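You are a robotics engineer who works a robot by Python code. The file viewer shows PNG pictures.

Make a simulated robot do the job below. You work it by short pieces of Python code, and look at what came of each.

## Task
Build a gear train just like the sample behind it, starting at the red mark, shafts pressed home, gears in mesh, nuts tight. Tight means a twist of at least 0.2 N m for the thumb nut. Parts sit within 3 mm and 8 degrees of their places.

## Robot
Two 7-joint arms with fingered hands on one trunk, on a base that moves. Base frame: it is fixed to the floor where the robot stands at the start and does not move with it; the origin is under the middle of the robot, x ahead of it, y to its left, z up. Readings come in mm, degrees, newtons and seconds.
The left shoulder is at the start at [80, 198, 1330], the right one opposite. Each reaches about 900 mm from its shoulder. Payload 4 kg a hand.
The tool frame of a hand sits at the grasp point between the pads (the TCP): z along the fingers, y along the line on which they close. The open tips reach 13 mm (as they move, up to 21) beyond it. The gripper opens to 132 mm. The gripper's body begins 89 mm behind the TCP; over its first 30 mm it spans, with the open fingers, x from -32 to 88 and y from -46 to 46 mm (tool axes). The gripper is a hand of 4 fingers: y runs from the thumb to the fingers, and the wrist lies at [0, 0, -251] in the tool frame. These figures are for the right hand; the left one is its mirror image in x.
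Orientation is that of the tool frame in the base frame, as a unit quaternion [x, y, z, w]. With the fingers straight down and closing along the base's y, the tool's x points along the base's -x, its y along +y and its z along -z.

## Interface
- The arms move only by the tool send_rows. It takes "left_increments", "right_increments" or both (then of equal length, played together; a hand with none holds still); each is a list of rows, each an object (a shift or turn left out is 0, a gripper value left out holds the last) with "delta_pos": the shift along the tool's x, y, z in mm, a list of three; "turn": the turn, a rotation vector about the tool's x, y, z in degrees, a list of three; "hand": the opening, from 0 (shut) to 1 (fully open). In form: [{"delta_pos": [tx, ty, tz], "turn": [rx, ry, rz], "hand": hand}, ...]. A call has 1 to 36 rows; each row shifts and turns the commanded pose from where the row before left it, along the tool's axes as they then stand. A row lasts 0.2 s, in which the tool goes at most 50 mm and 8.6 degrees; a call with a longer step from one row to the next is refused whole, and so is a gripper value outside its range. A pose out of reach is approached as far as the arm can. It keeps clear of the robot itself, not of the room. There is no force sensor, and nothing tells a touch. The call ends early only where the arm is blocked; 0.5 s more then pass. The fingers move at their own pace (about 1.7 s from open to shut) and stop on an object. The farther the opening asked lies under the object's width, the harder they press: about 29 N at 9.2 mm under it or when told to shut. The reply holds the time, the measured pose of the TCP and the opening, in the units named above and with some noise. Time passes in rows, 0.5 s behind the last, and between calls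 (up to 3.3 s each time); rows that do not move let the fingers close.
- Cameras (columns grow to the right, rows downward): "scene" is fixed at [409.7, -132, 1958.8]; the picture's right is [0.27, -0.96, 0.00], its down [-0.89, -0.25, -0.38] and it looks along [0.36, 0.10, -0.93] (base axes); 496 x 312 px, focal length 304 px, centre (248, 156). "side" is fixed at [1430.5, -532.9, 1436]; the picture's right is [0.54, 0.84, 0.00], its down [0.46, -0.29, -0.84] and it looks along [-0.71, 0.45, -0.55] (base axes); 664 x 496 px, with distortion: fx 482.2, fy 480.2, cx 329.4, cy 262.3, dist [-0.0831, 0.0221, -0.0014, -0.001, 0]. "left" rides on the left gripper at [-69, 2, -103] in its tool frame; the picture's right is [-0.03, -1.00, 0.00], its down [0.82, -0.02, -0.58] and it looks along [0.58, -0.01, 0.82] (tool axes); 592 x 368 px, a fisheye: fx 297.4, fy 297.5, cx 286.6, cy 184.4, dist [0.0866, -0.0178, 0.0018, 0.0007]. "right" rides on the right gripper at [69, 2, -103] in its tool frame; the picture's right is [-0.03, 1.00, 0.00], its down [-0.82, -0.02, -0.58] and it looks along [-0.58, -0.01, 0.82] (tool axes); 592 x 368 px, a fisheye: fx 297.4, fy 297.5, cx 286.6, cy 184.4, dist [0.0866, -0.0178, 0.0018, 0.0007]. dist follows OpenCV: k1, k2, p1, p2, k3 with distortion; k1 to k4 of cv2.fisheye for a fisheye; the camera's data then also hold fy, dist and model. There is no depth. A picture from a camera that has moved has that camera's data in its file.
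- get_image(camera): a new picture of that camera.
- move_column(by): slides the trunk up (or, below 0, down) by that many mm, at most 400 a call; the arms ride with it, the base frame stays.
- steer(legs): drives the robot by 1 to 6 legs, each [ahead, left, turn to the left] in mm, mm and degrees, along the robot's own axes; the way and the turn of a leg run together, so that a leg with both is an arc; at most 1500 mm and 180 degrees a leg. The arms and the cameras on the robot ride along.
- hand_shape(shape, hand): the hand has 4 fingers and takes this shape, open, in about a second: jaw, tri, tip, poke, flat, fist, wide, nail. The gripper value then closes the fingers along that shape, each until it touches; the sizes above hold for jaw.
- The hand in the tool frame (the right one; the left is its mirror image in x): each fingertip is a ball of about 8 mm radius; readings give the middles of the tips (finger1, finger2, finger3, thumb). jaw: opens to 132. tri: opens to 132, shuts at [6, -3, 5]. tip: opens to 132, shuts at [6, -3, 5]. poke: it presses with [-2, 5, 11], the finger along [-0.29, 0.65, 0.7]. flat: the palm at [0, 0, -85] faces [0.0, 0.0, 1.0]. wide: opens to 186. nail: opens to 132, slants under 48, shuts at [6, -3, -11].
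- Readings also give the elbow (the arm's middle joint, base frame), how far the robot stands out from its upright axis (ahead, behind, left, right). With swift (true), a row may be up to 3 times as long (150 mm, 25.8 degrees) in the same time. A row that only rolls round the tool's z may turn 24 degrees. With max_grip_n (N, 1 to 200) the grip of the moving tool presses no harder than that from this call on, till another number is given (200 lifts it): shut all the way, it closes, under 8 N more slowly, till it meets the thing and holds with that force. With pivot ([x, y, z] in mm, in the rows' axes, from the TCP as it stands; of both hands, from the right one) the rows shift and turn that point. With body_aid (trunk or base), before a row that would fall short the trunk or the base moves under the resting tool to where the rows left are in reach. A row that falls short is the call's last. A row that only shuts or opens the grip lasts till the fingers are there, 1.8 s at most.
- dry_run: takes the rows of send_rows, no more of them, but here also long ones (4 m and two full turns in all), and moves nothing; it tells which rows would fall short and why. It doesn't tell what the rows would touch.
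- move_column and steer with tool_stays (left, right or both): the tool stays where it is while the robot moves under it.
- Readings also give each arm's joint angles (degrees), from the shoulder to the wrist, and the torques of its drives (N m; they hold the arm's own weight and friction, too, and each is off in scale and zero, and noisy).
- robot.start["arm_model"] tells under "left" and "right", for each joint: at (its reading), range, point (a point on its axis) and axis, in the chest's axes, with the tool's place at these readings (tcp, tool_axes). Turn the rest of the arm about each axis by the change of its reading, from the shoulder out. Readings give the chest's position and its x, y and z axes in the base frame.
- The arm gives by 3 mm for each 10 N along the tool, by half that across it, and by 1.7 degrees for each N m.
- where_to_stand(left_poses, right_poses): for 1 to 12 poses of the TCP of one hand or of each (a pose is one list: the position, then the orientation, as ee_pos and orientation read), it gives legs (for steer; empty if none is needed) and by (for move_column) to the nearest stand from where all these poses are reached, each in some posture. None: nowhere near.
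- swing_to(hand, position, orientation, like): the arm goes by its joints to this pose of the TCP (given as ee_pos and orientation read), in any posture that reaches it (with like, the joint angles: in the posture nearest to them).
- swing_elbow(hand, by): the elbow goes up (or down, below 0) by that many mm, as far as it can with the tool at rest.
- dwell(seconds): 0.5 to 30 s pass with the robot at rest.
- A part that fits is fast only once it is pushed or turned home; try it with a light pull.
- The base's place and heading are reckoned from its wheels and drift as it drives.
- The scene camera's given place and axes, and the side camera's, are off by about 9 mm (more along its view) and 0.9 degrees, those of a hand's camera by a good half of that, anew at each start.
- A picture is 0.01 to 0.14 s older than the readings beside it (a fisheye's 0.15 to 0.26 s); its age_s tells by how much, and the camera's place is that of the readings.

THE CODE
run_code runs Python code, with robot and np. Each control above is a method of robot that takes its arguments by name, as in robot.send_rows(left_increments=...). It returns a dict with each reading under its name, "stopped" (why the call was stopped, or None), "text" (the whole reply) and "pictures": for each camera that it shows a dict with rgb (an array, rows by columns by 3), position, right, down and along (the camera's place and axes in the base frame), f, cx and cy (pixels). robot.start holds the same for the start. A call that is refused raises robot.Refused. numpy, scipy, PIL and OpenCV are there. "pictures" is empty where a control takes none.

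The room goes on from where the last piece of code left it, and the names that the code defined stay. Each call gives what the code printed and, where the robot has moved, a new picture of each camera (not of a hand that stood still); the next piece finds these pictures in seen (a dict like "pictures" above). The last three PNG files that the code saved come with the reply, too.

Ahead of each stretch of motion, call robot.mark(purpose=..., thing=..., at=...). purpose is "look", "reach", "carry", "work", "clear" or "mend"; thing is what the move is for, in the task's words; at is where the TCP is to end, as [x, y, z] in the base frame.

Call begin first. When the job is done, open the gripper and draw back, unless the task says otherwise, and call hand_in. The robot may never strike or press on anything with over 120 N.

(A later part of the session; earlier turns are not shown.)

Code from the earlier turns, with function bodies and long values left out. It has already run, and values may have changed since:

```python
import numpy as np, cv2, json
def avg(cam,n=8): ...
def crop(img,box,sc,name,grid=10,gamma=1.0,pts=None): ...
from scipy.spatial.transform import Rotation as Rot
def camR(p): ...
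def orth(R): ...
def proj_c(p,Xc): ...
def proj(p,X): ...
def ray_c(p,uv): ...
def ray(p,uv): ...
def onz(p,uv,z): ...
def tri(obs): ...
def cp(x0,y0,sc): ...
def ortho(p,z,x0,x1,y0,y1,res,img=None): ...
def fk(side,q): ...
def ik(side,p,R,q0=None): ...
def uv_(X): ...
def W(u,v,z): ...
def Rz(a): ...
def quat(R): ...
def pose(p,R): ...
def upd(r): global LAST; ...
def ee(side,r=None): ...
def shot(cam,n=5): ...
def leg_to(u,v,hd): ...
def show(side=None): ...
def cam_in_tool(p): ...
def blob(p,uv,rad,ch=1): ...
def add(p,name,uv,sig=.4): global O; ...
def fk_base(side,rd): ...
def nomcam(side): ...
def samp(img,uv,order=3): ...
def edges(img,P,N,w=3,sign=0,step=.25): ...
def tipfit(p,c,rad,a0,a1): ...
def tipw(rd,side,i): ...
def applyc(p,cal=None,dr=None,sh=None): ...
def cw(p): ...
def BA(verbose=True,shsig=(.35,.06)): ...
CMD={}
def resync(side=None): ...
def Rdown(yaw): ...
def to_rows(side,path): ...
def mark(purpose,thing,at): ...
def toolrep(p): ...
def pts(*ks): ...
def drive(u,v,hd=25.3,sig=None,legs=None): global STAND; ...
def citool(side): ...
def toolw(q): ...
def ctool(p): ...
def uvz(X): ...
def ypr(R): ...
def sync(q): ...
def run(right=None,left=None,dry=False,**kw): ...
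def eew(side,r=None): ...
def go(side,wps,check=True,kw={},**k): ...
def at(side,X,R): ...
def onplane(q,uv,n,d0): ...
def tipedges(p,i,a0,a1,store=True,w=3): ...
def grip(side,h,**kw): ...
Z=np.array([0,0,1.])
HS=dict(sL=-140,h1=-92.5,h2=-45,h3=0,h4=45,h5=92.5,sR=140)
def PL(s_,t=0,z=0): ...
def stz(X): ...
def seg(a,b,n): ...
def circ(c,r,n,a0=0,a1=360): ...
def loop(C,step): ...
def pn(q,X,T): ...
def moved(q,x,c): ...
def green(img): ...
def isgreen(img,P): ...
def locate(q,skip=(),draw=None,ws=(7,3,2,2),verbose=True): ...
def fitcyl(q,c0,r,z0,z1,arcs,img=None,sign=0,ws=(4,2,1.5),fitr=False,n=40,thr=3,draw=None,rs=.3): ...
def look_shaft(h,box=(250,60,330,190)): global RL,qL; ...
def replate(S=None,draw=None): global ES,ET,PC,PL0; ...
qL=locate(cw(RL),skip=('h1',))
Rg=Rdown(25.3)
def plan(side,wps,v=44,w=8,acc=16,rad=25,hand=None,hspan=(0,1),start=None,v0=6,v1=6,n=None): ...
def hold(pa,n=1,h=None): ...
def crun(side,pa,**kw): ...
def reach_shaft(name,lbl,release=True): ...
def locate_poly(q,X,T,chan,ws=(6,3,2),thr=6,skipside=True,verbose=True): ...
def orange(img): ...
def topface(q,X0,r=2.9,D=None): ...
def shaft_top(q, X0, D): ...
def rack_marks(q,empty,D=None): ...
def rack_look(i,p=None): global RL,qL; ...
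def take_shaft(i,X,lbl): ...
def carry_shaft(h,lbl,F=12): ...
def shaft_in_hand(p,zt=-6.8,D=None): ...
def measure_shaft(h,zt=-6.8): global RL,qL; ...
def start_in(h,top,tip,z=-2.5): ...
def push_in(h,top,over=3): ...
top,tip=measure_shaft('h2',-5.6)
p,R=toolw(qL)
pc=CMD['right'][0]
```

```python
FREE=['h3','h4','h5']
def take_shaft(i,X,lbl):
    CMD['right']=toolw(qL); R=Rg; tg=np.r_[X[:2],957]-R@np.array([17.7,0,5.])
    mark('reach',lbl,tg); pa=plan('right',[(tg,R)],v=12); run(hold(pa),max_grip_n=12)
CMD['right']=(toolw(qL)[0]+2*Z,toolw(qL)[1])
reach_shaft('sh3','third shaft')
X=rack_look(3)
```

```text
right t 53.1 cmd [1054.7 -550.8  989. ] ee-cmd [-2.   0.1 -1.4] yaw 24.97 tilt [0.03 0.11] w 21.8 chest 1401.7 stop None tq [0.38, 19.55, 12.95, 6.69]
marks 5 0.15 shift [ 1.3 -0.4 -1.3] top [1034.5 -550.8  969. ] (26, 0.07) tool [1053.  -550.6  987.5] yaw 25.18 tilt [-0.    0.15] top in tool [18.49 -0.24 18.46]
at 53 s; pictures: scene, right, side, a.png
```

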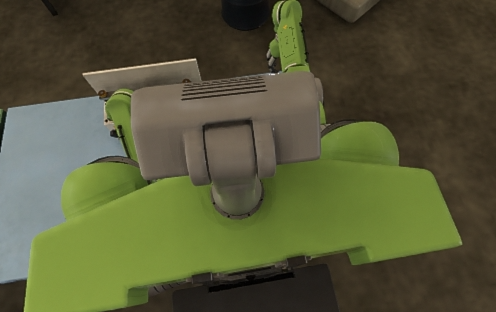

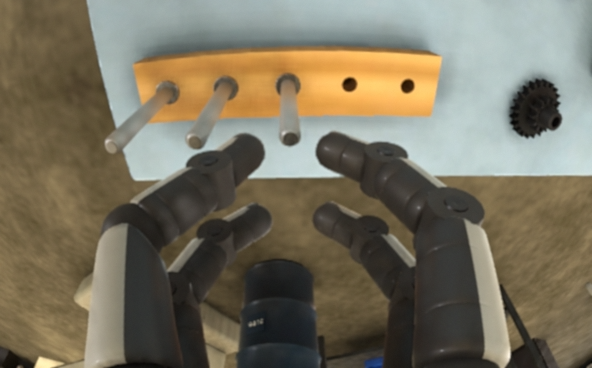

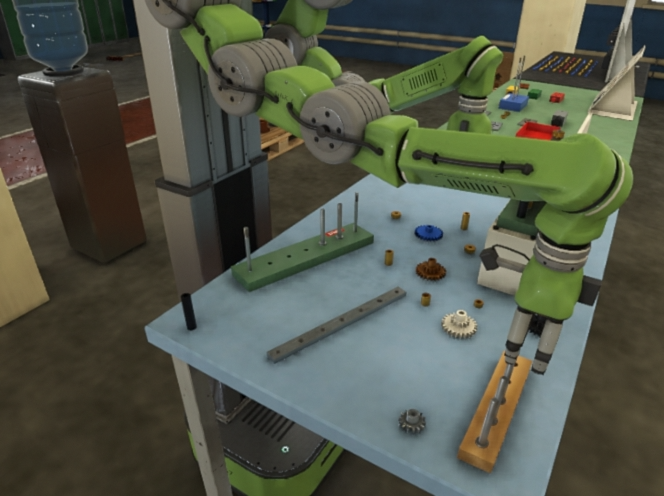

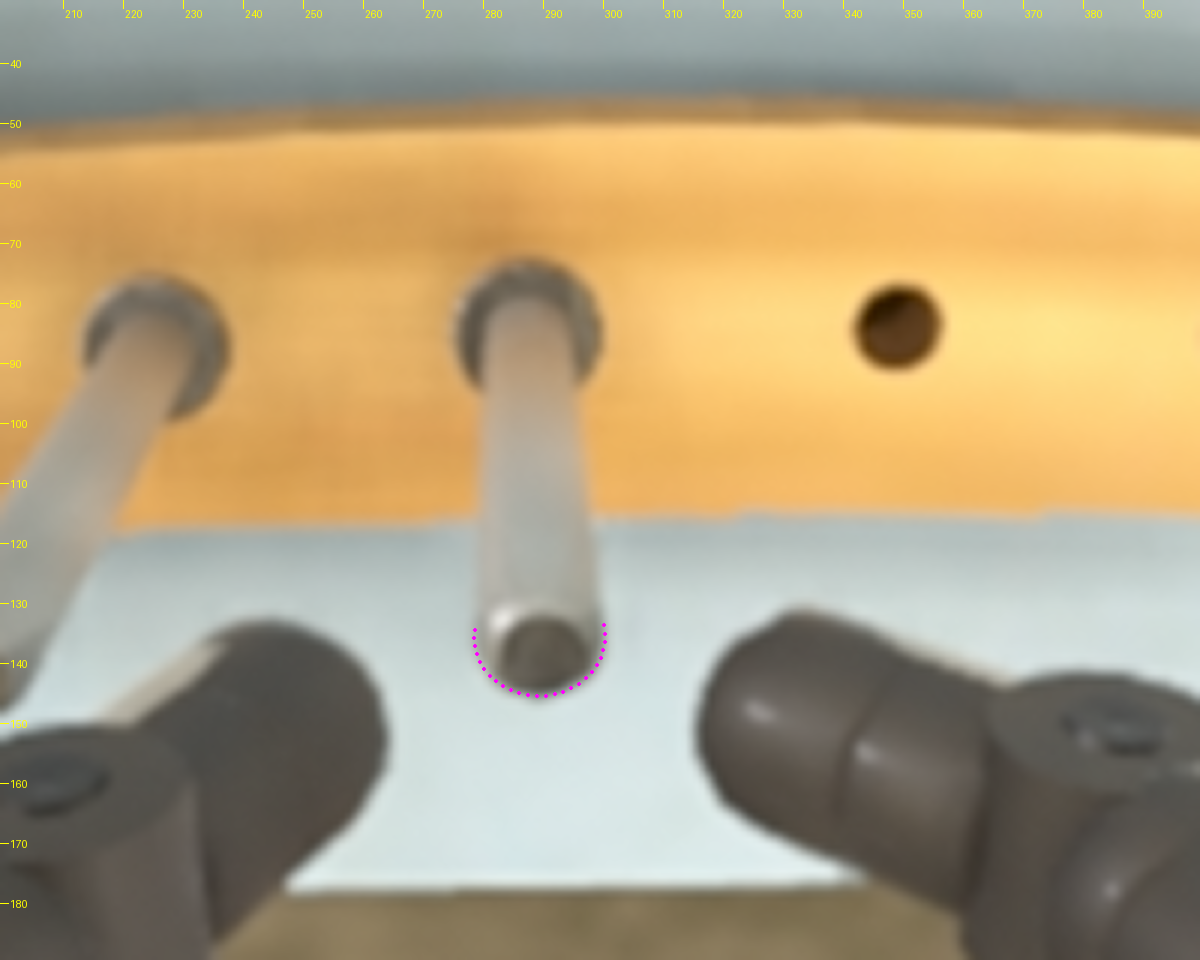

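```python
X=rack_look(3); assert np.linalg.norm((X-W(1035.2,-551,969))[:2])<2
take_shaft(3,X,'third shaft'); X=rack_look(3)
```

```text
marks 5 0.15 shift [ 1.3 -0.4 -1.3] top [1034.5 -550.8  969. ] (26, 0.06) tool [1053.  -550.6  987.5] yaw 25.18 tilt [-0.    0.15] top in tool [18.49 -0.24 18.47]
right t 54.0 cmd [1052.2 -550.8  962. ] ee-cmd [ 0.7  1.5 -1.6] yaw 25.56 tilt [-0.11  0.03] w 21.8 chest 1395.7 stop None tq [0.53, 19.36, 13.38, 6.74]
marks 5 0.23 shift [ 2.8 -0.2  0.4] top [1034.8 -550.6  969. ] (26, 0.08) tool [1053.3 -550.5  962.6] yaw 25.67 tilt [-0.07  0.05] top in tool [18.5  -0.   -6.34]
at 54 s; pictures: scene, right, side, a.png
```

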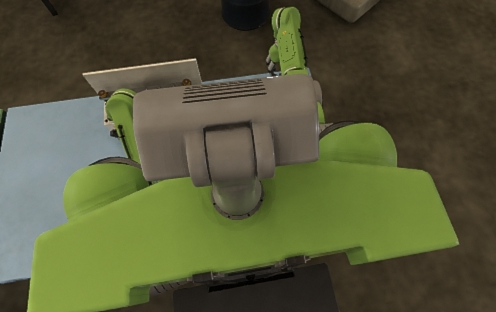

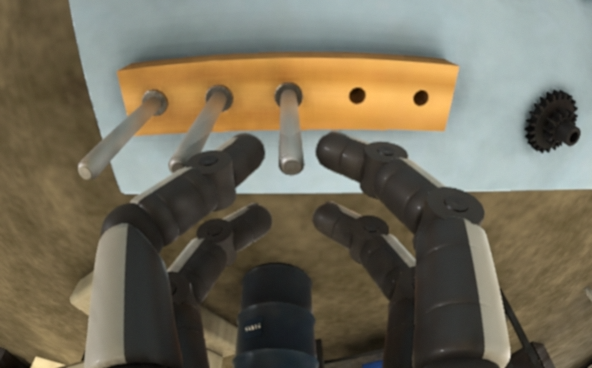

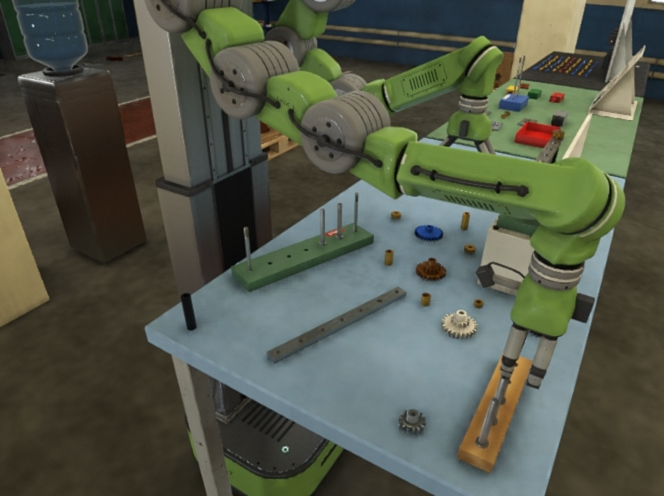

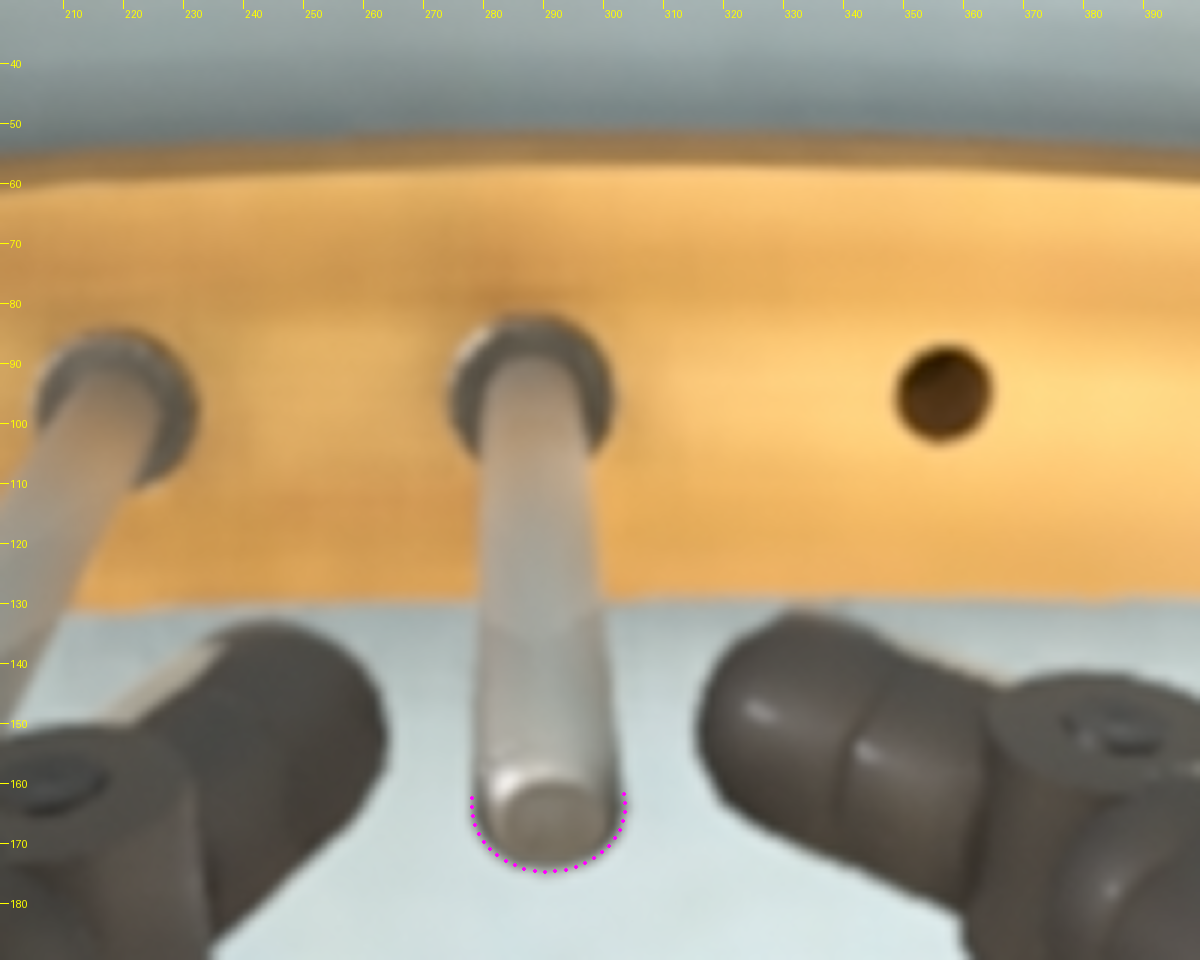

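```python
carry_shaft('h3','third shaft')
top,tip=measure_shaft('h3',-6.2)
```

```text
right t 55.5 cmd [1052.2 -550.8  962. ] ee-cmd [ 1.2  1.6 -1.7] yaw 25.56 tilt [-0.11  0.03] w 4.3 chest 1395.7 stop None tq [0.81, 19.69, 13.72, 6.76]
right t 60.0 cmd [ 572.  -345.8  987.9] ee-cmd [-0.6  0.3 -2. ] yaw 25.56 tilt [0.03 0.11] w 4.3 chest 1395.6 stop None tq [0.64, 0.85, 8.0, 5.96]
locate n [85, 37, 64] med|e| 0.12 inl 0.95 shift [ 1.2 -0.9  0.1] [0.05 0.01 0.14] bias [ 0.11 -0.66 -0.17] sig [0.11 0.16 0.13]
top in tool [16.28  0.24  5.  ] (21, 0.06) collar in tool [16.82  0.29  8.87] (42, 0.12)
tip [-0.08  1.95  8.67] top [4.0000e-02 2.7000e+00 1.1167e+02] yaw 25.67 tilt [0.   0.19] [[17.4, 10.7, 5.4], [-18.6, 4.2, 3.7], [-18.1, -6.4, 3.8], [18.5, -11.0, 5.2]]
at 60 s; pictures: scene, right, side, a.png
```

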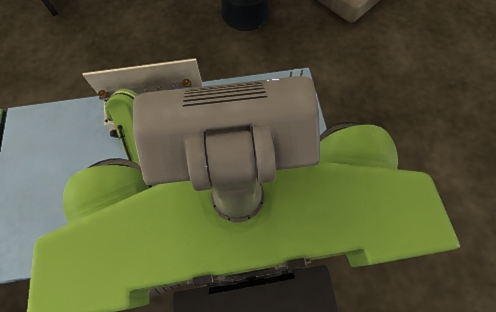

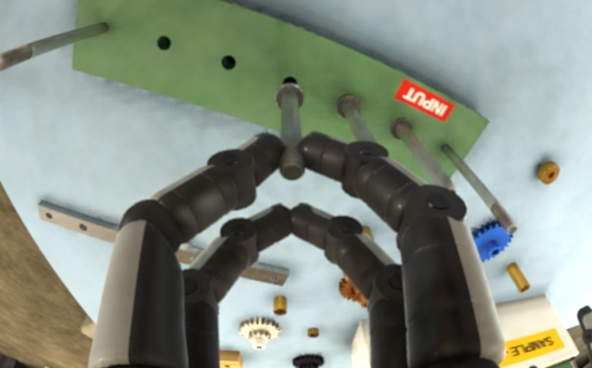

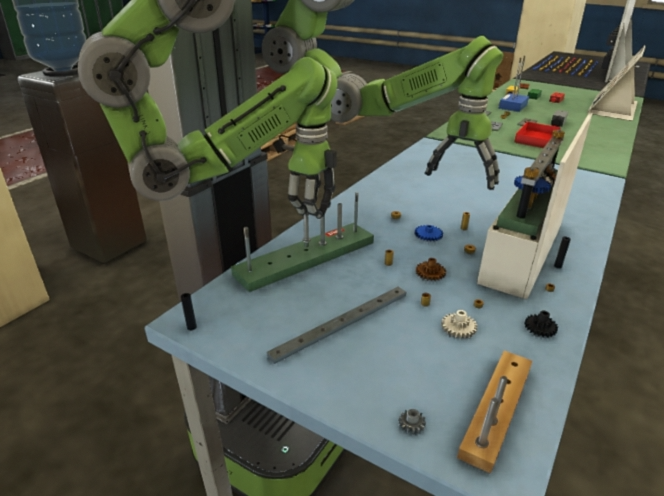

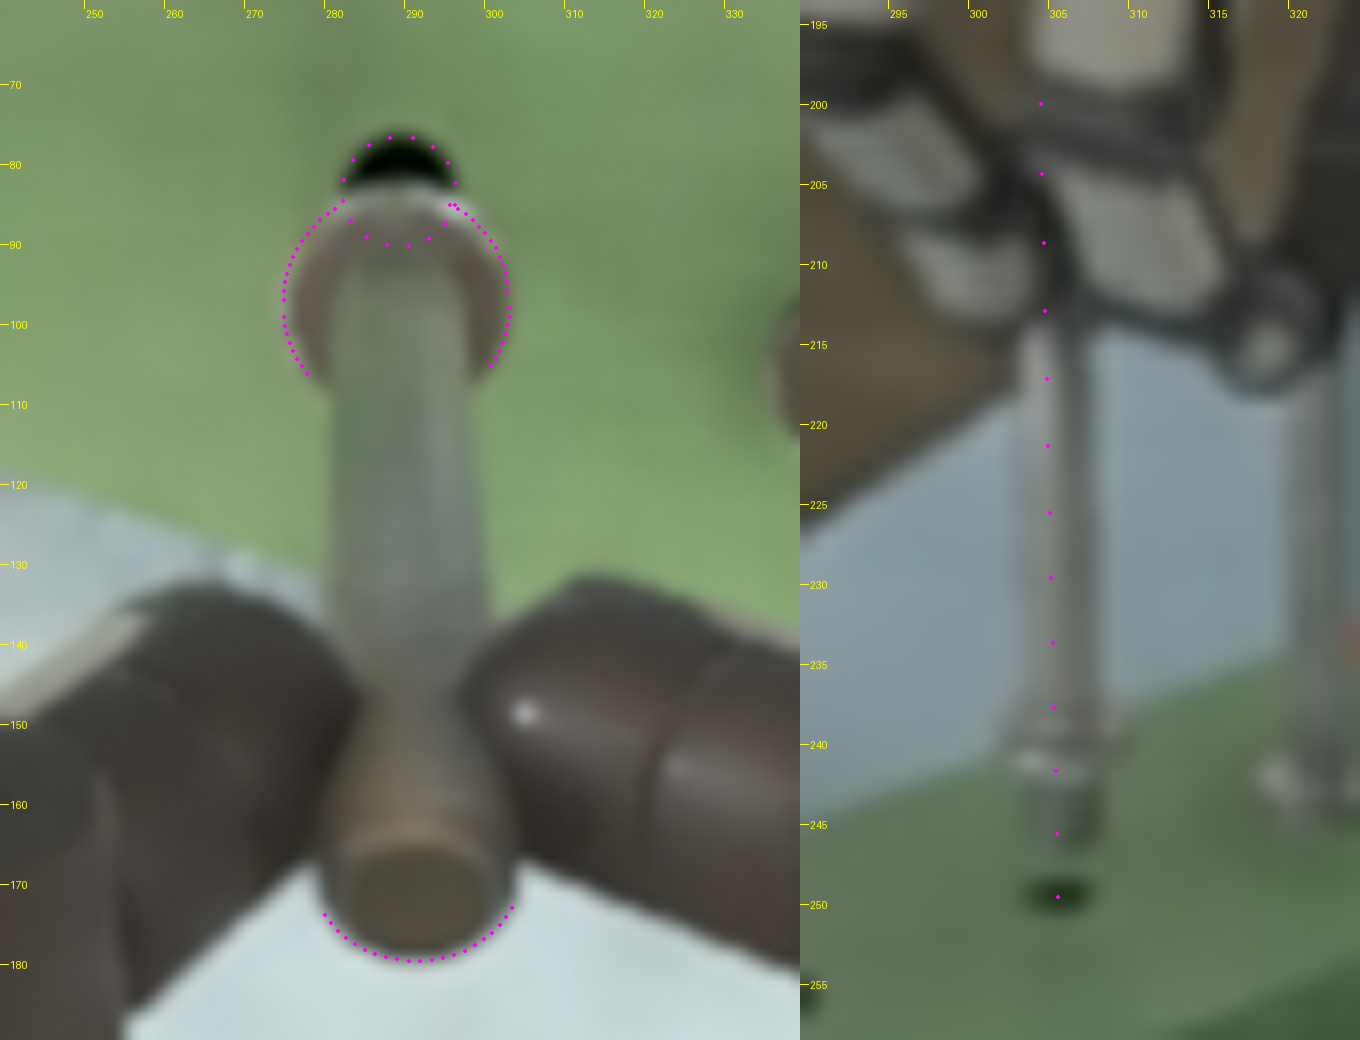

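```python
start_in('h3',top,tip)
top,tip=measure_shaft('h3',-6.2); print(stz(toolw(qL)[0]),stz(CMD['right'][0]))
e=stz(toolw(qL)[0]+toolw(qL)[1]@tip)-[HS['h3'],0,0]
if np.hypot(e[0],e[1])<.7 and e[2]<0:
    push_in('h3',top,over=2)
    top,tip=measure_shaft('h3',-6.2); print(stz(toolw(qL)[0]),stz(CMD['right'][0]))
```

```text
right t 61.1 cmd [ 570.  -345.9  976.3] ee-cmd [-0.9  1.  -0.9] yaw 25.45 tilt [ 0.35 -0.55] w 4.3 chest 1398.3 stop None tq [0.24, 0.85, 7.83, 6.51]
locate n [79, 40, 64] med|e| 0.13 inl 0.95 shift [ 4.  -0.2  2. ] [0.15 0.01 0.03] bias [ 0.11 -0.77 -0.17] sig [0.1  0.15 0.14]
top in tool [16.26  0.25  4.99] (21, 0.1) collar in tool [16.94  0.35  8.95] (42, 0.18)
tip [-0.11  0.94 -1.18] top [ -0.74   0.86 101.82] yaw 25.67 tilt [ 0.38 -0.4 ] [[17.4, 10.7, 5.4], [-18.6, 4.2, 3.7], [-18.1, -6.4, 3.8], [18.5, -11.0, 5.2]]
[-6.57 16.08 95.73] [-5.88 15.22 94.41]
at 61 s; pictures: scene, right, side, a.png
```

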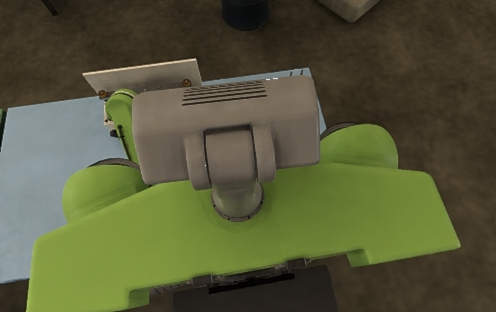

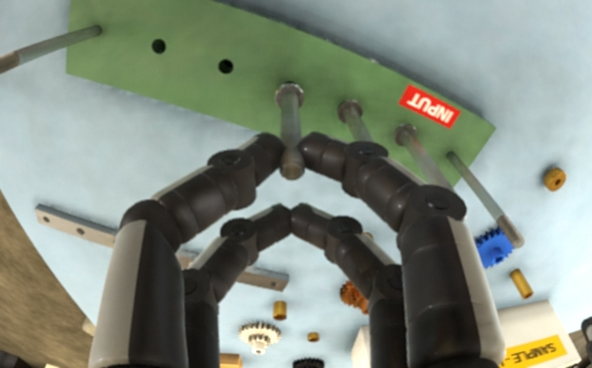

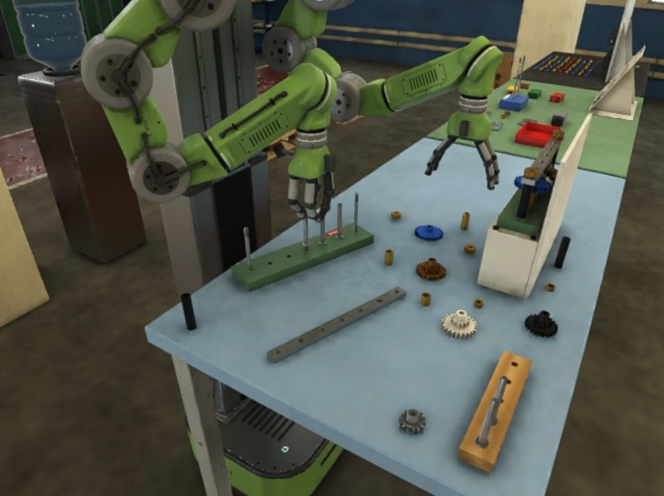

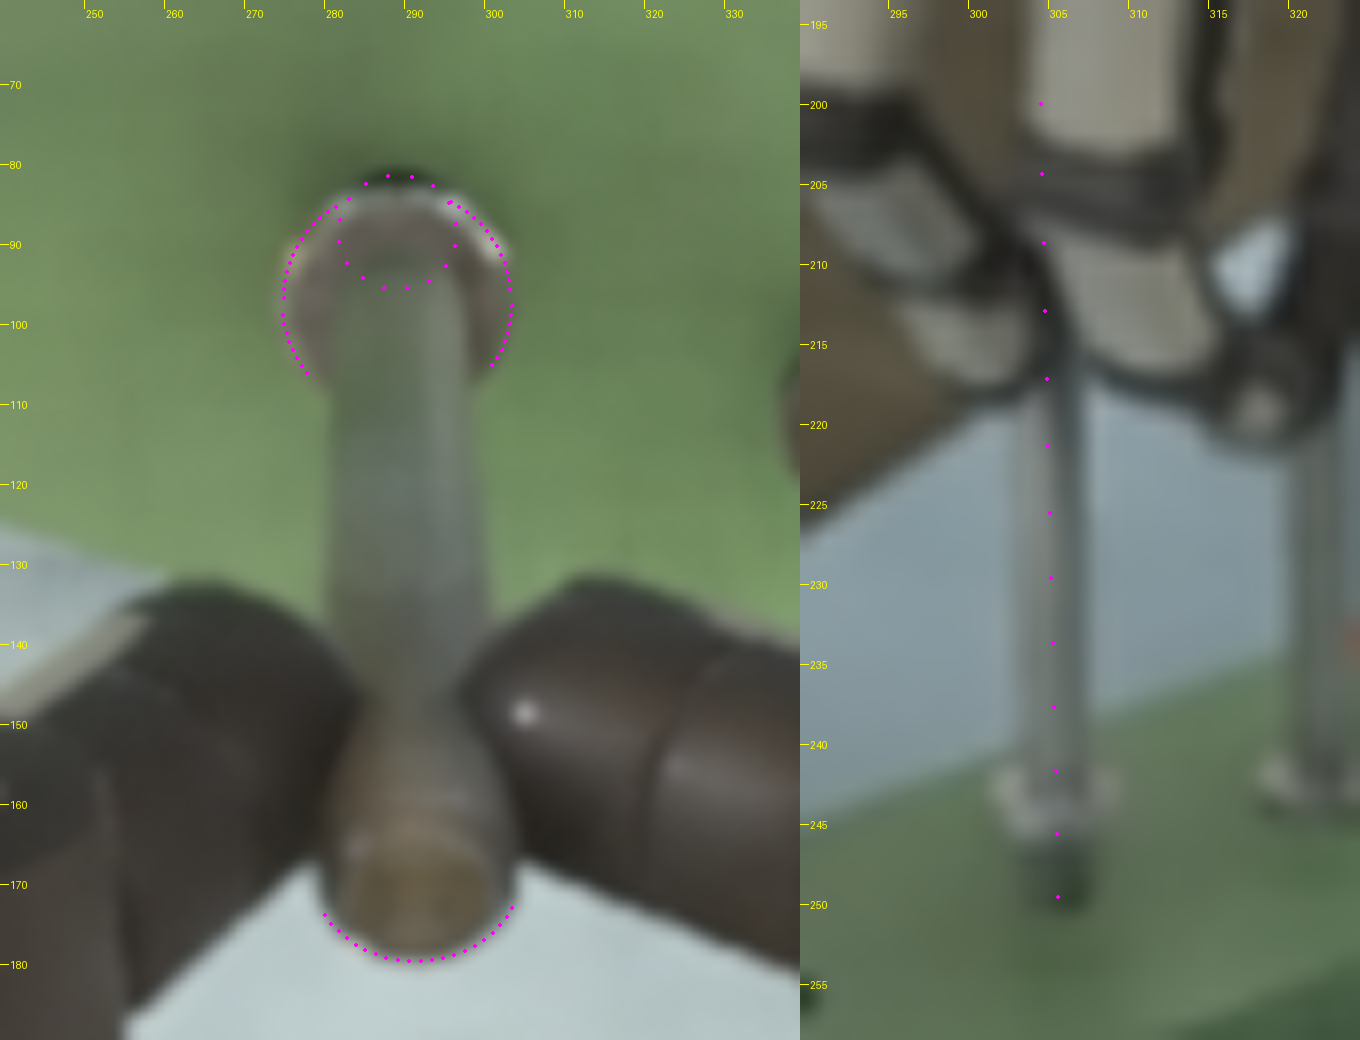

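```python
push_in('h3',top,over=2)
top,tip=measure_shaft('h3',-6.2); print(stz(toolw(qL)[0]),stz(CMD['right'][0]))
```

```text
right t 62.3 cmd [ 570.3 -345.9  960.8] ee-cmd [-0.7  1.5  0. ] yaw 25.45 tilt [ 0.26 -0.41] w 4.4 chest 1398.4 stop None tq [0.82, -0.33, 5.3, 4.65]
locate n [80, 40, 64] med|e| 0.13 inl 0.93 shift [ 4.2 -1.8 -0.4] [0.09 0.02 0.02] bias [ 0.12 -0.79 -0.15] sig [0.09 0.13 0.12]
top in tool [15.69  0.06  5.  ] (21, 0.09) collar in tool [16.6   0.42  9.04] (42, 0.14)
tip [ -0.05   0.28 -17.44] top [-0.34  0.63 85.57] yaw 25.67 tilt [ 0.37 -0.32] [[17.7, 10.4, 4.1], [-18.6, 4.2, 3.7], [-18.1, -6.4, 3.8], [18.5, -11.0, 5.2]]
[-6.14 15.25 79.47] [-6.05 15.48 78.91]
at 62 s; pictures: scene, right, side, a.png
```

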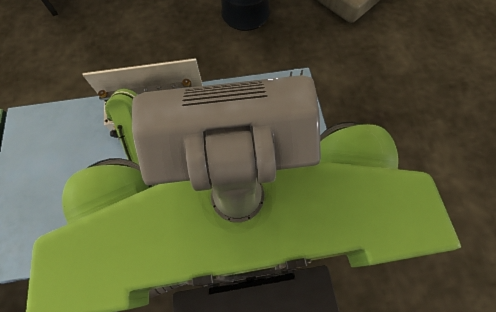

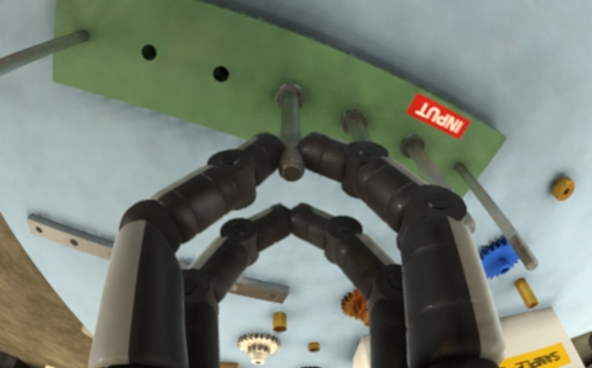

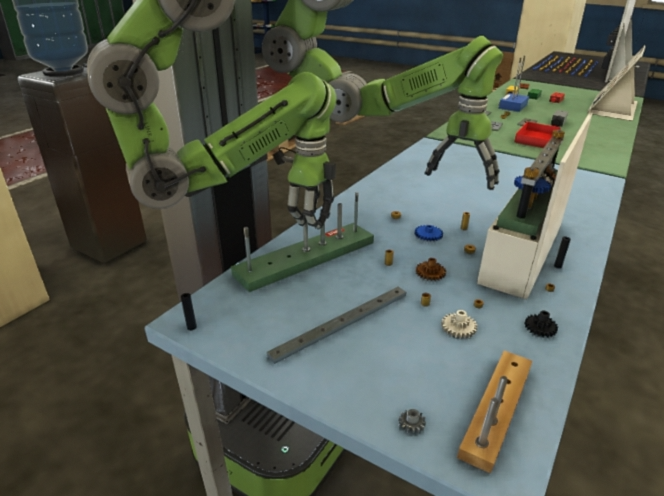

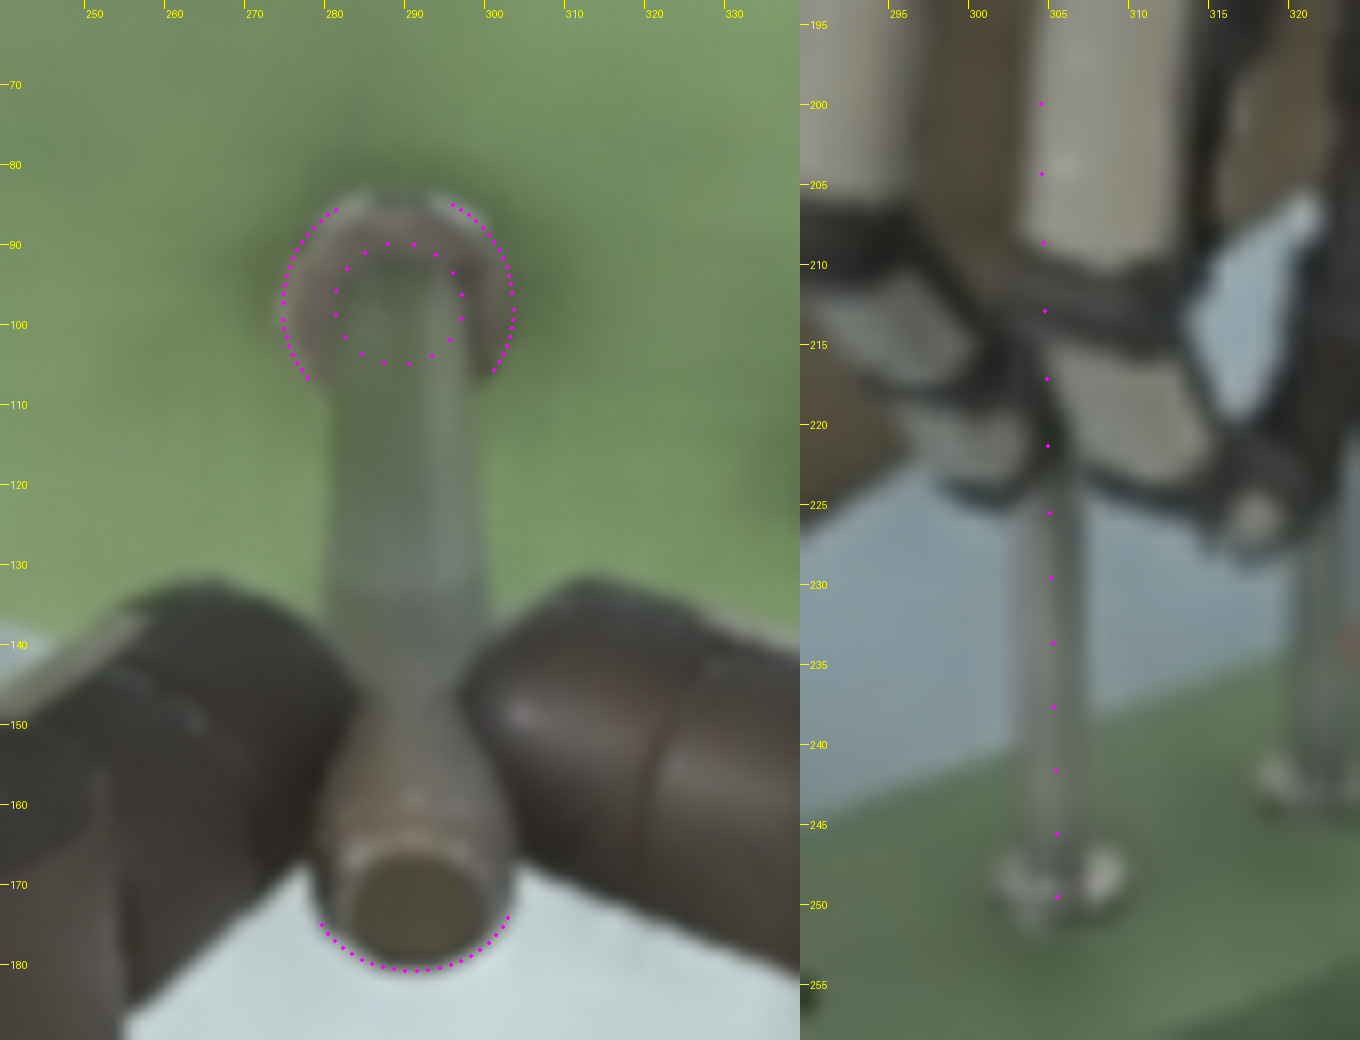

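```python
def pull_test(h,lbl):
    p,R=toolw(qL); pc=CMD['right'][0]; pc=pc+(p[2]-pc[2])*0
    mark('work',lbl+' (light pull)',p+6*Z)
    run(right=[(pc+2*Z,R,None),(pc+2*Z,R,None),(pc+4.5*Z,R,None),(pc+7*Z,R,None),(pc+8.5*Z,R,None),(pc+8.5*Z,R,None)],max_grip_n=3)
    look_shaft(h,(240,60,340,190))
pull_test('h3','third shaft')
```

```text
right t 63.7 cmd [ 570.3 -345.9  969.3] ee-cmd [-1.9  1.1 -2.4] yaw 25.56 tilt [0.25 0.06] w 3.9 chest 1398.3 stop None tq [0.84, 0.74, 8.62, 6.45]
locate n [79, 36, 64] med|e| 0.1 inl 0.93 shift [ 2.1 -1.8 -0.3] [0.07 0.02 0.08] bias [ 0.17 -0.7  -0.19] sig [0.1  0.14 0.12]
tool [-5.24 14.9  85.07] cmd [-6.05 15.48 87.41] yaw 25.62 tilt [0.48 0.09] [[17.6, 10.9, 6.1], [-17.7, 5.9, 3.5], [-17.3, -7.2, 5.0], [19.2, -10.7, 5.1]]
at 64 s; pictures: scene, right, side, a.png
```

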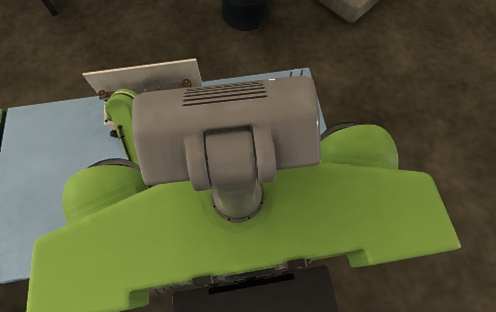

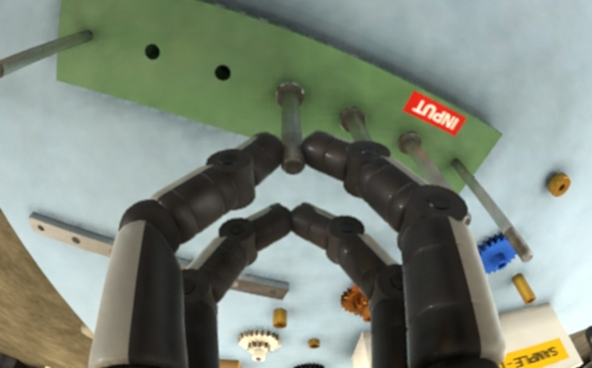

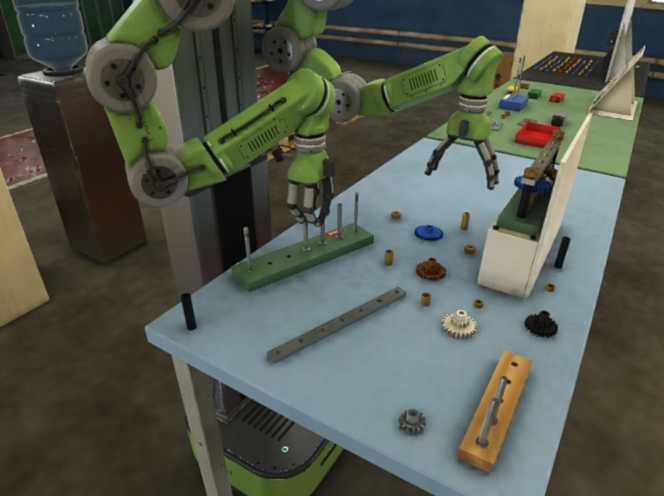

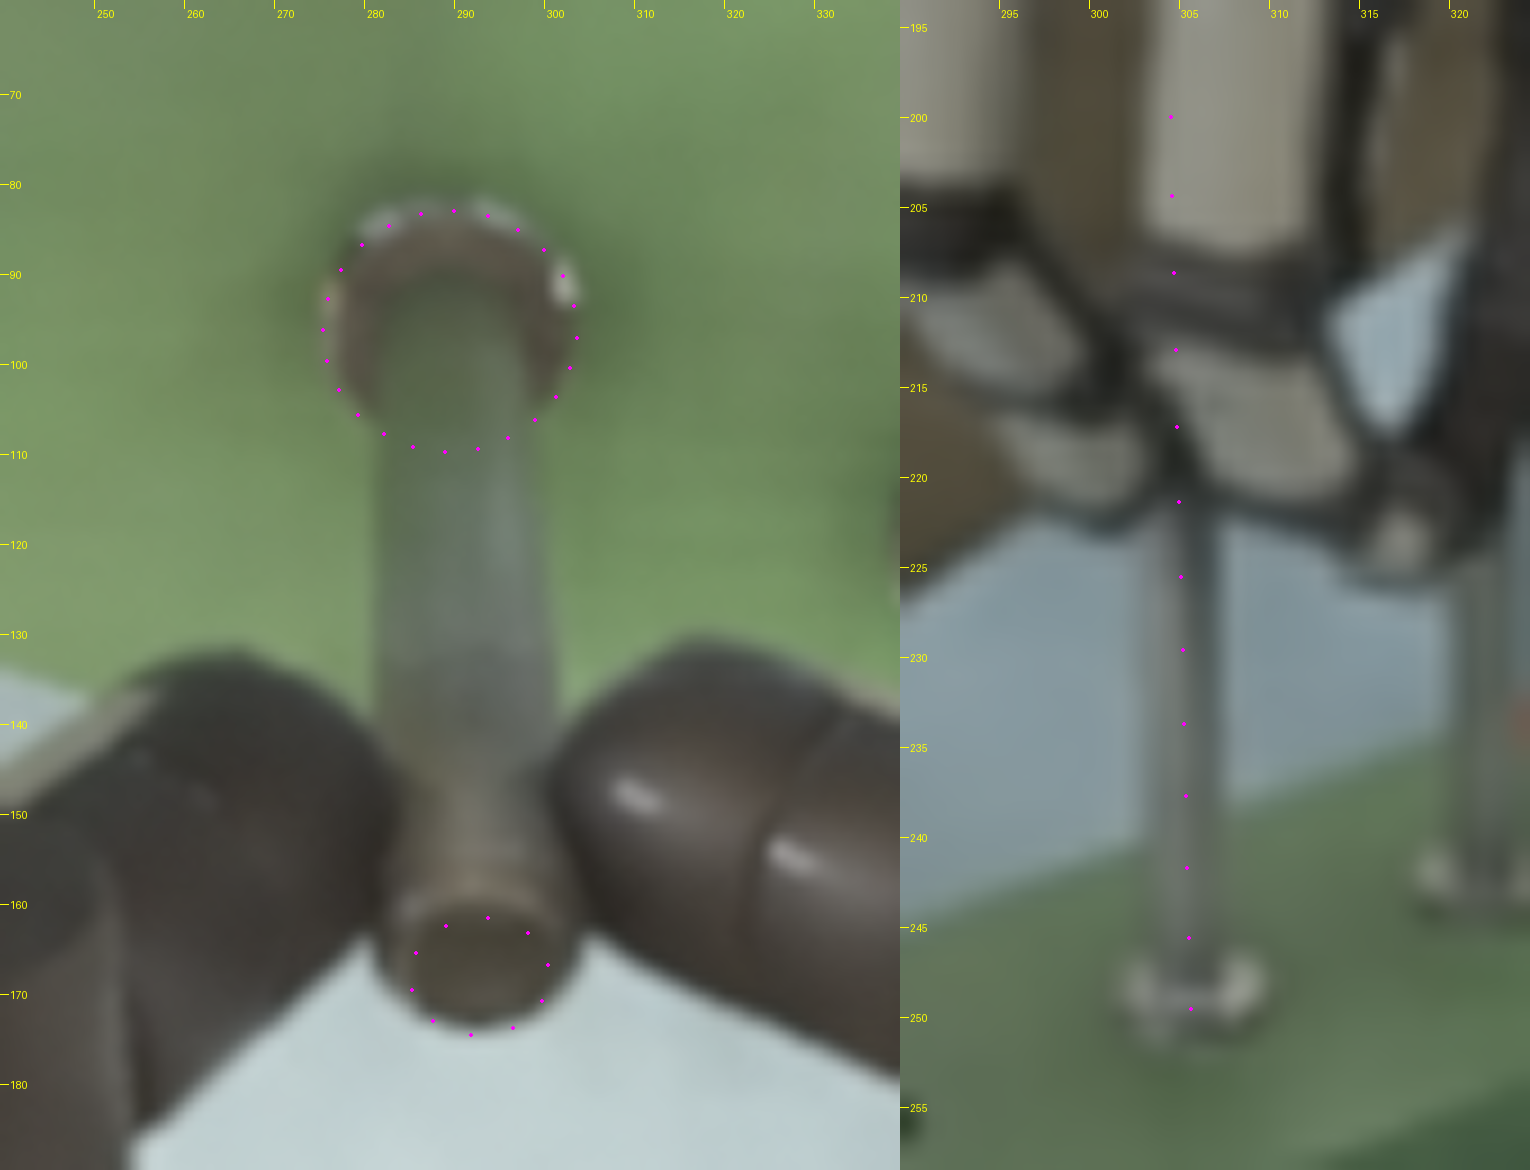

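```python
FREE=['h4','h5']
def take_shaft(i,X,lbl):
    CMD['right']=toolw(qL); R=Rg; tg=np.r_[X[:2],957]-R@np.array([18.25,0,5.])
    mark('reach',lbl,tg); pa=plan('right',[(tg,R)],v=12); run(hold(pa),max_grip_n=12)
CMD['right']=(toolw(qL)[0]+2*Z,toolw(qL)[1])
reach_shaft('sh4','fourth shaft')
X=rack_look(4); assert np.linalg.norm((X-W(1035.2,-595,969))[:2])<2
take_shaft(4,X,'fourth shaft'); X=rack_look(4)
```

```text
right t 69.1 cmd [1054.2 -595.3  989. ] ee-cmd [ 0.1  2.  -1.7] yaw 25.22 tilt [-0.05 -0.22] w 18.2 chest 1396.3 stop None tq [0.3, 19.71, 13.55, 6.59]
marks 5 0.19 shift [ 1.  -2.5 -2.3] top [1034.8 -594.9  969. ] (26, 0.08) tool [1053.6 -596.   987.8] yaw 25.28 tilt [-0.   -0.16] top in tool [18.86  1.12 18.75]
right t 70.1 cmd [1053.  -594.9  962. ] ee-cmd [-0.7  0.1 -1.2] yaw 25.22 tilt [-0.05 -0.22] w 18.2 chest 1391.8 stop None tq [0.53, 19.45, 13.45, 6.5]
marks 5 0.3 shift [ 1.1 -0.7  1.9] top [1034.7 -594.7  969. ] (26, 0.07) tool [1052.2 -594.6  963.1] yaw 25.26 tilt [-0.09 -0.23] top in tool [17.54 -0.08 -5.87]
at 70 s; pictures: scene, right, side, a.png
```

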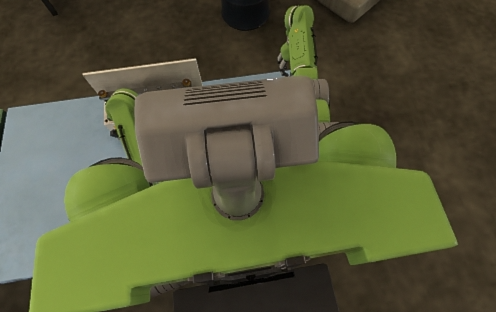

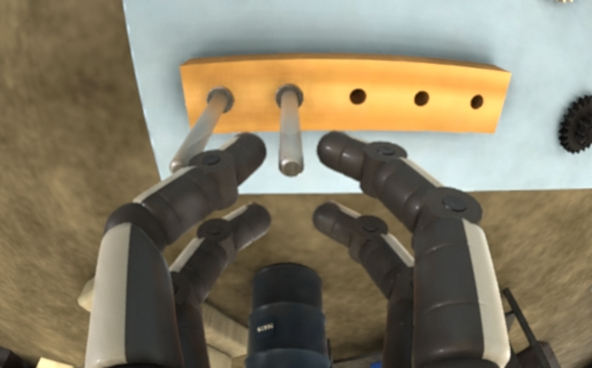

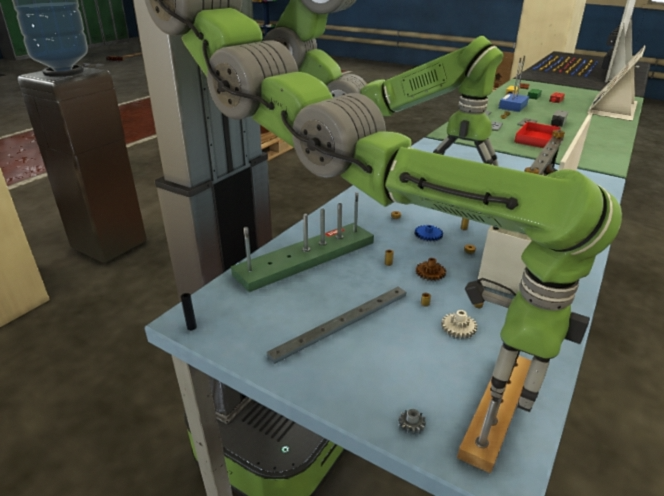

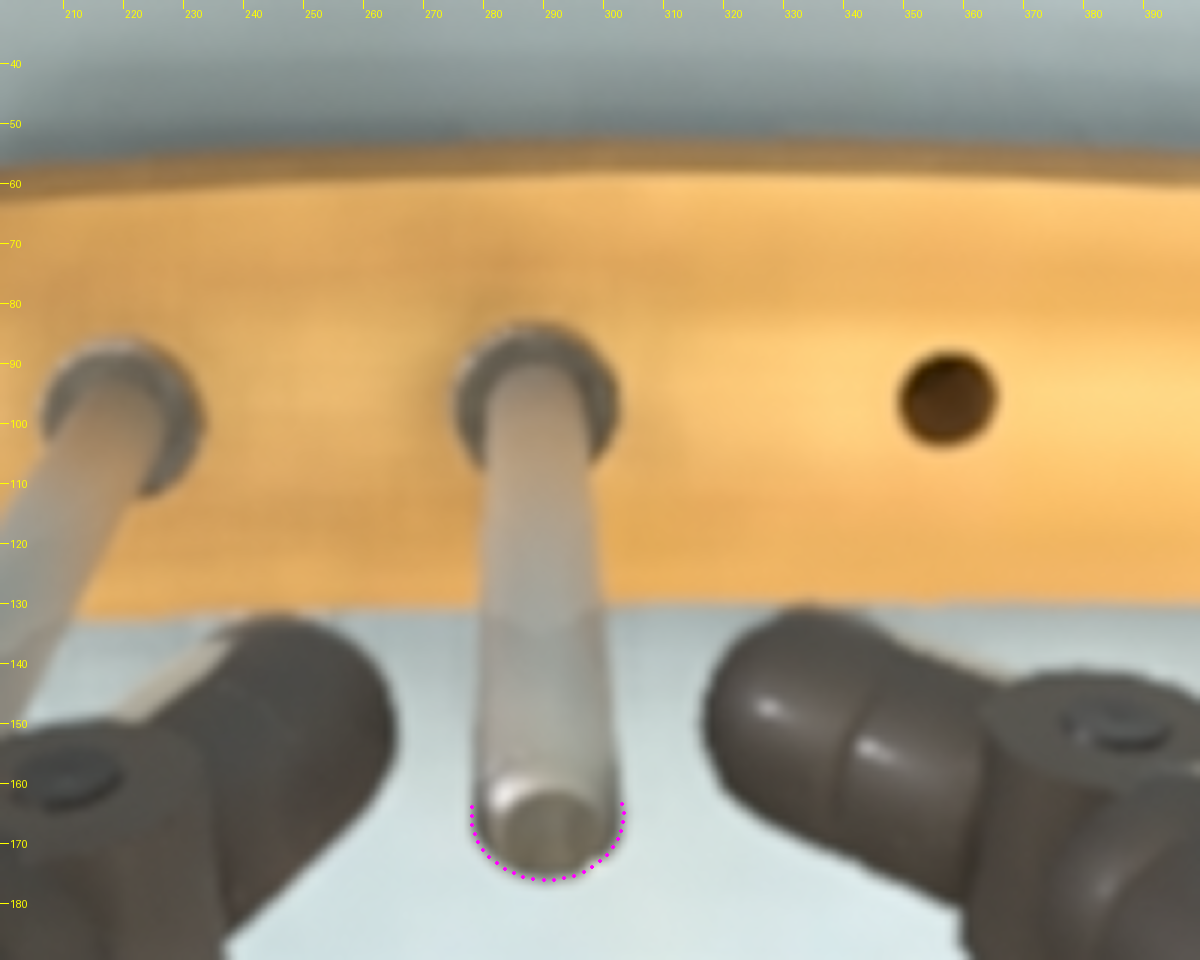

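```python
def nudge(side,X,pin,zkeep=True):
    p,R=toolw(qL); e=R.T@(X-p)-pin; e[2]=0; pc,Rc=CMD[side]; p1=pc+R@e
    run(**{side:[(p1,Rc,None),(p1,Rc,None)]})
nudge('right',X,np.array([19.15,.1,0])); X=rack_look(4)
```

```text
right t 71.0 cmd [1054.6 -595.1  962. ] ee-cmd [ 0.1 -0.7  0. ] yaw 25.22 tilt [-0.05 -0.22] w 18.2 chest 1391.8 stop None tq [0.61, 19.71, 13.36, 6.63]
marks 5 0.18 shift [ 1.2 -0.3 -1.6] top [1035.  -594.6  969. ] (26, 0.06) tool [1054.8 -594.7  962. ] yaw 25.27 tilt [-0.12 -0.27] top in tool [ 1.981e+01 -1.000e-02 -7.000e+00]
at 71 s; pictures: scene, side, a.png
```

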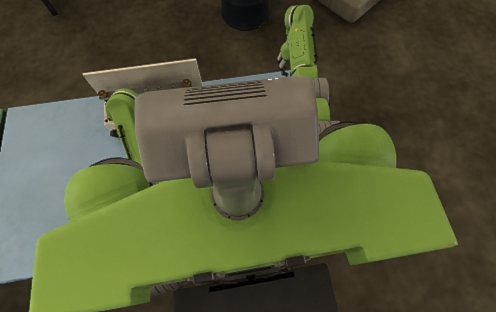

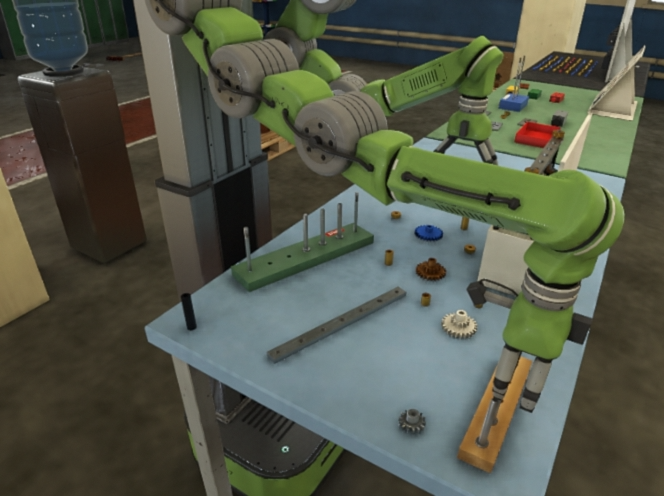

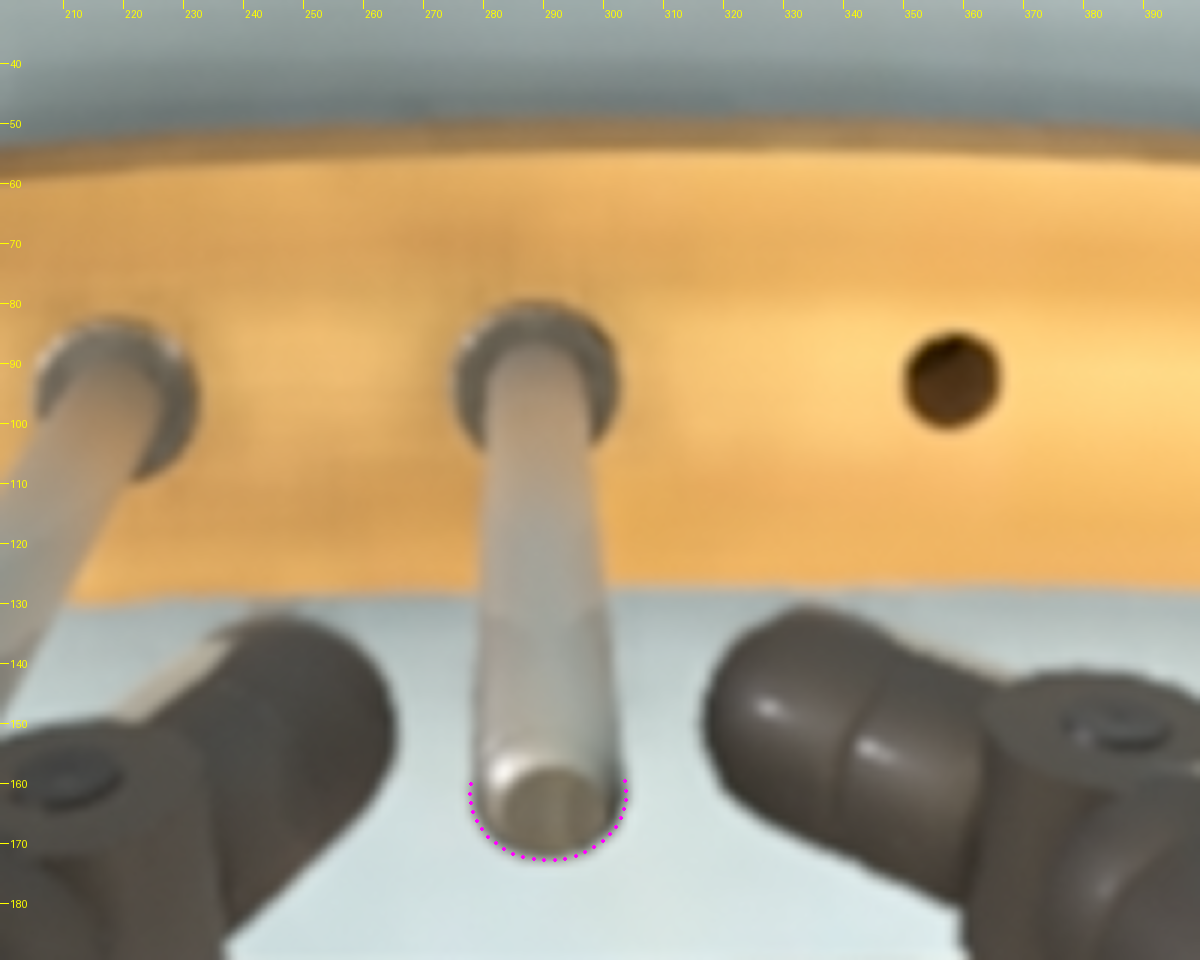

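```python
carry_shaft('h4','fourth shaft')
top,tip=measure_shaft('h4',-6.6)
```

```text
right t 72.8 cmd [1054.6 -595.1  962. ] ee-cmd [-0.4  1.6 -0.9] yaw 25.22 tilt [-0.05 -0.22] w 1.8 chest 1391.7 stop None tq [0.45, 20.16, 13.48, 6.57]
right t 77.8 cmd [ 555.4 -387.6  987.9] ee-cmd [-1.3  2.3  1.7] yaw 25.22 tilt [-0.05 -0.22] w 1.8 chest 1392.1 stop None tq [0.91, -1.73, 6.88, 5.92]
locate n [78, 17, 64] med|e| 0.1 inl 0.89 shift [ 2.4 -1.8 -0.7] [ 0.25 -0.01 -0.02] bias [ 0.01 -0.45 -0.2 ] sig [0.12 0.22 0.17]
top in tool [20.96  0.04  5.  ] (21, 0.12) collar in tool [19.93 -1.01  8.88] (42, 0.11)
tip [ 0.57 -0.83 10.44] top [ -0.16  -2.37 113.44] yaw 25.27 tilt [-0.04  0.02] [[17.9, 9.9, 6.4], [-18.5, 6.2, 4.6], [-18.8, -4.5, 3.7], [19.1, -9.7, 5.2]]
at 78 s; pictures: scene, right, side, a.png
```

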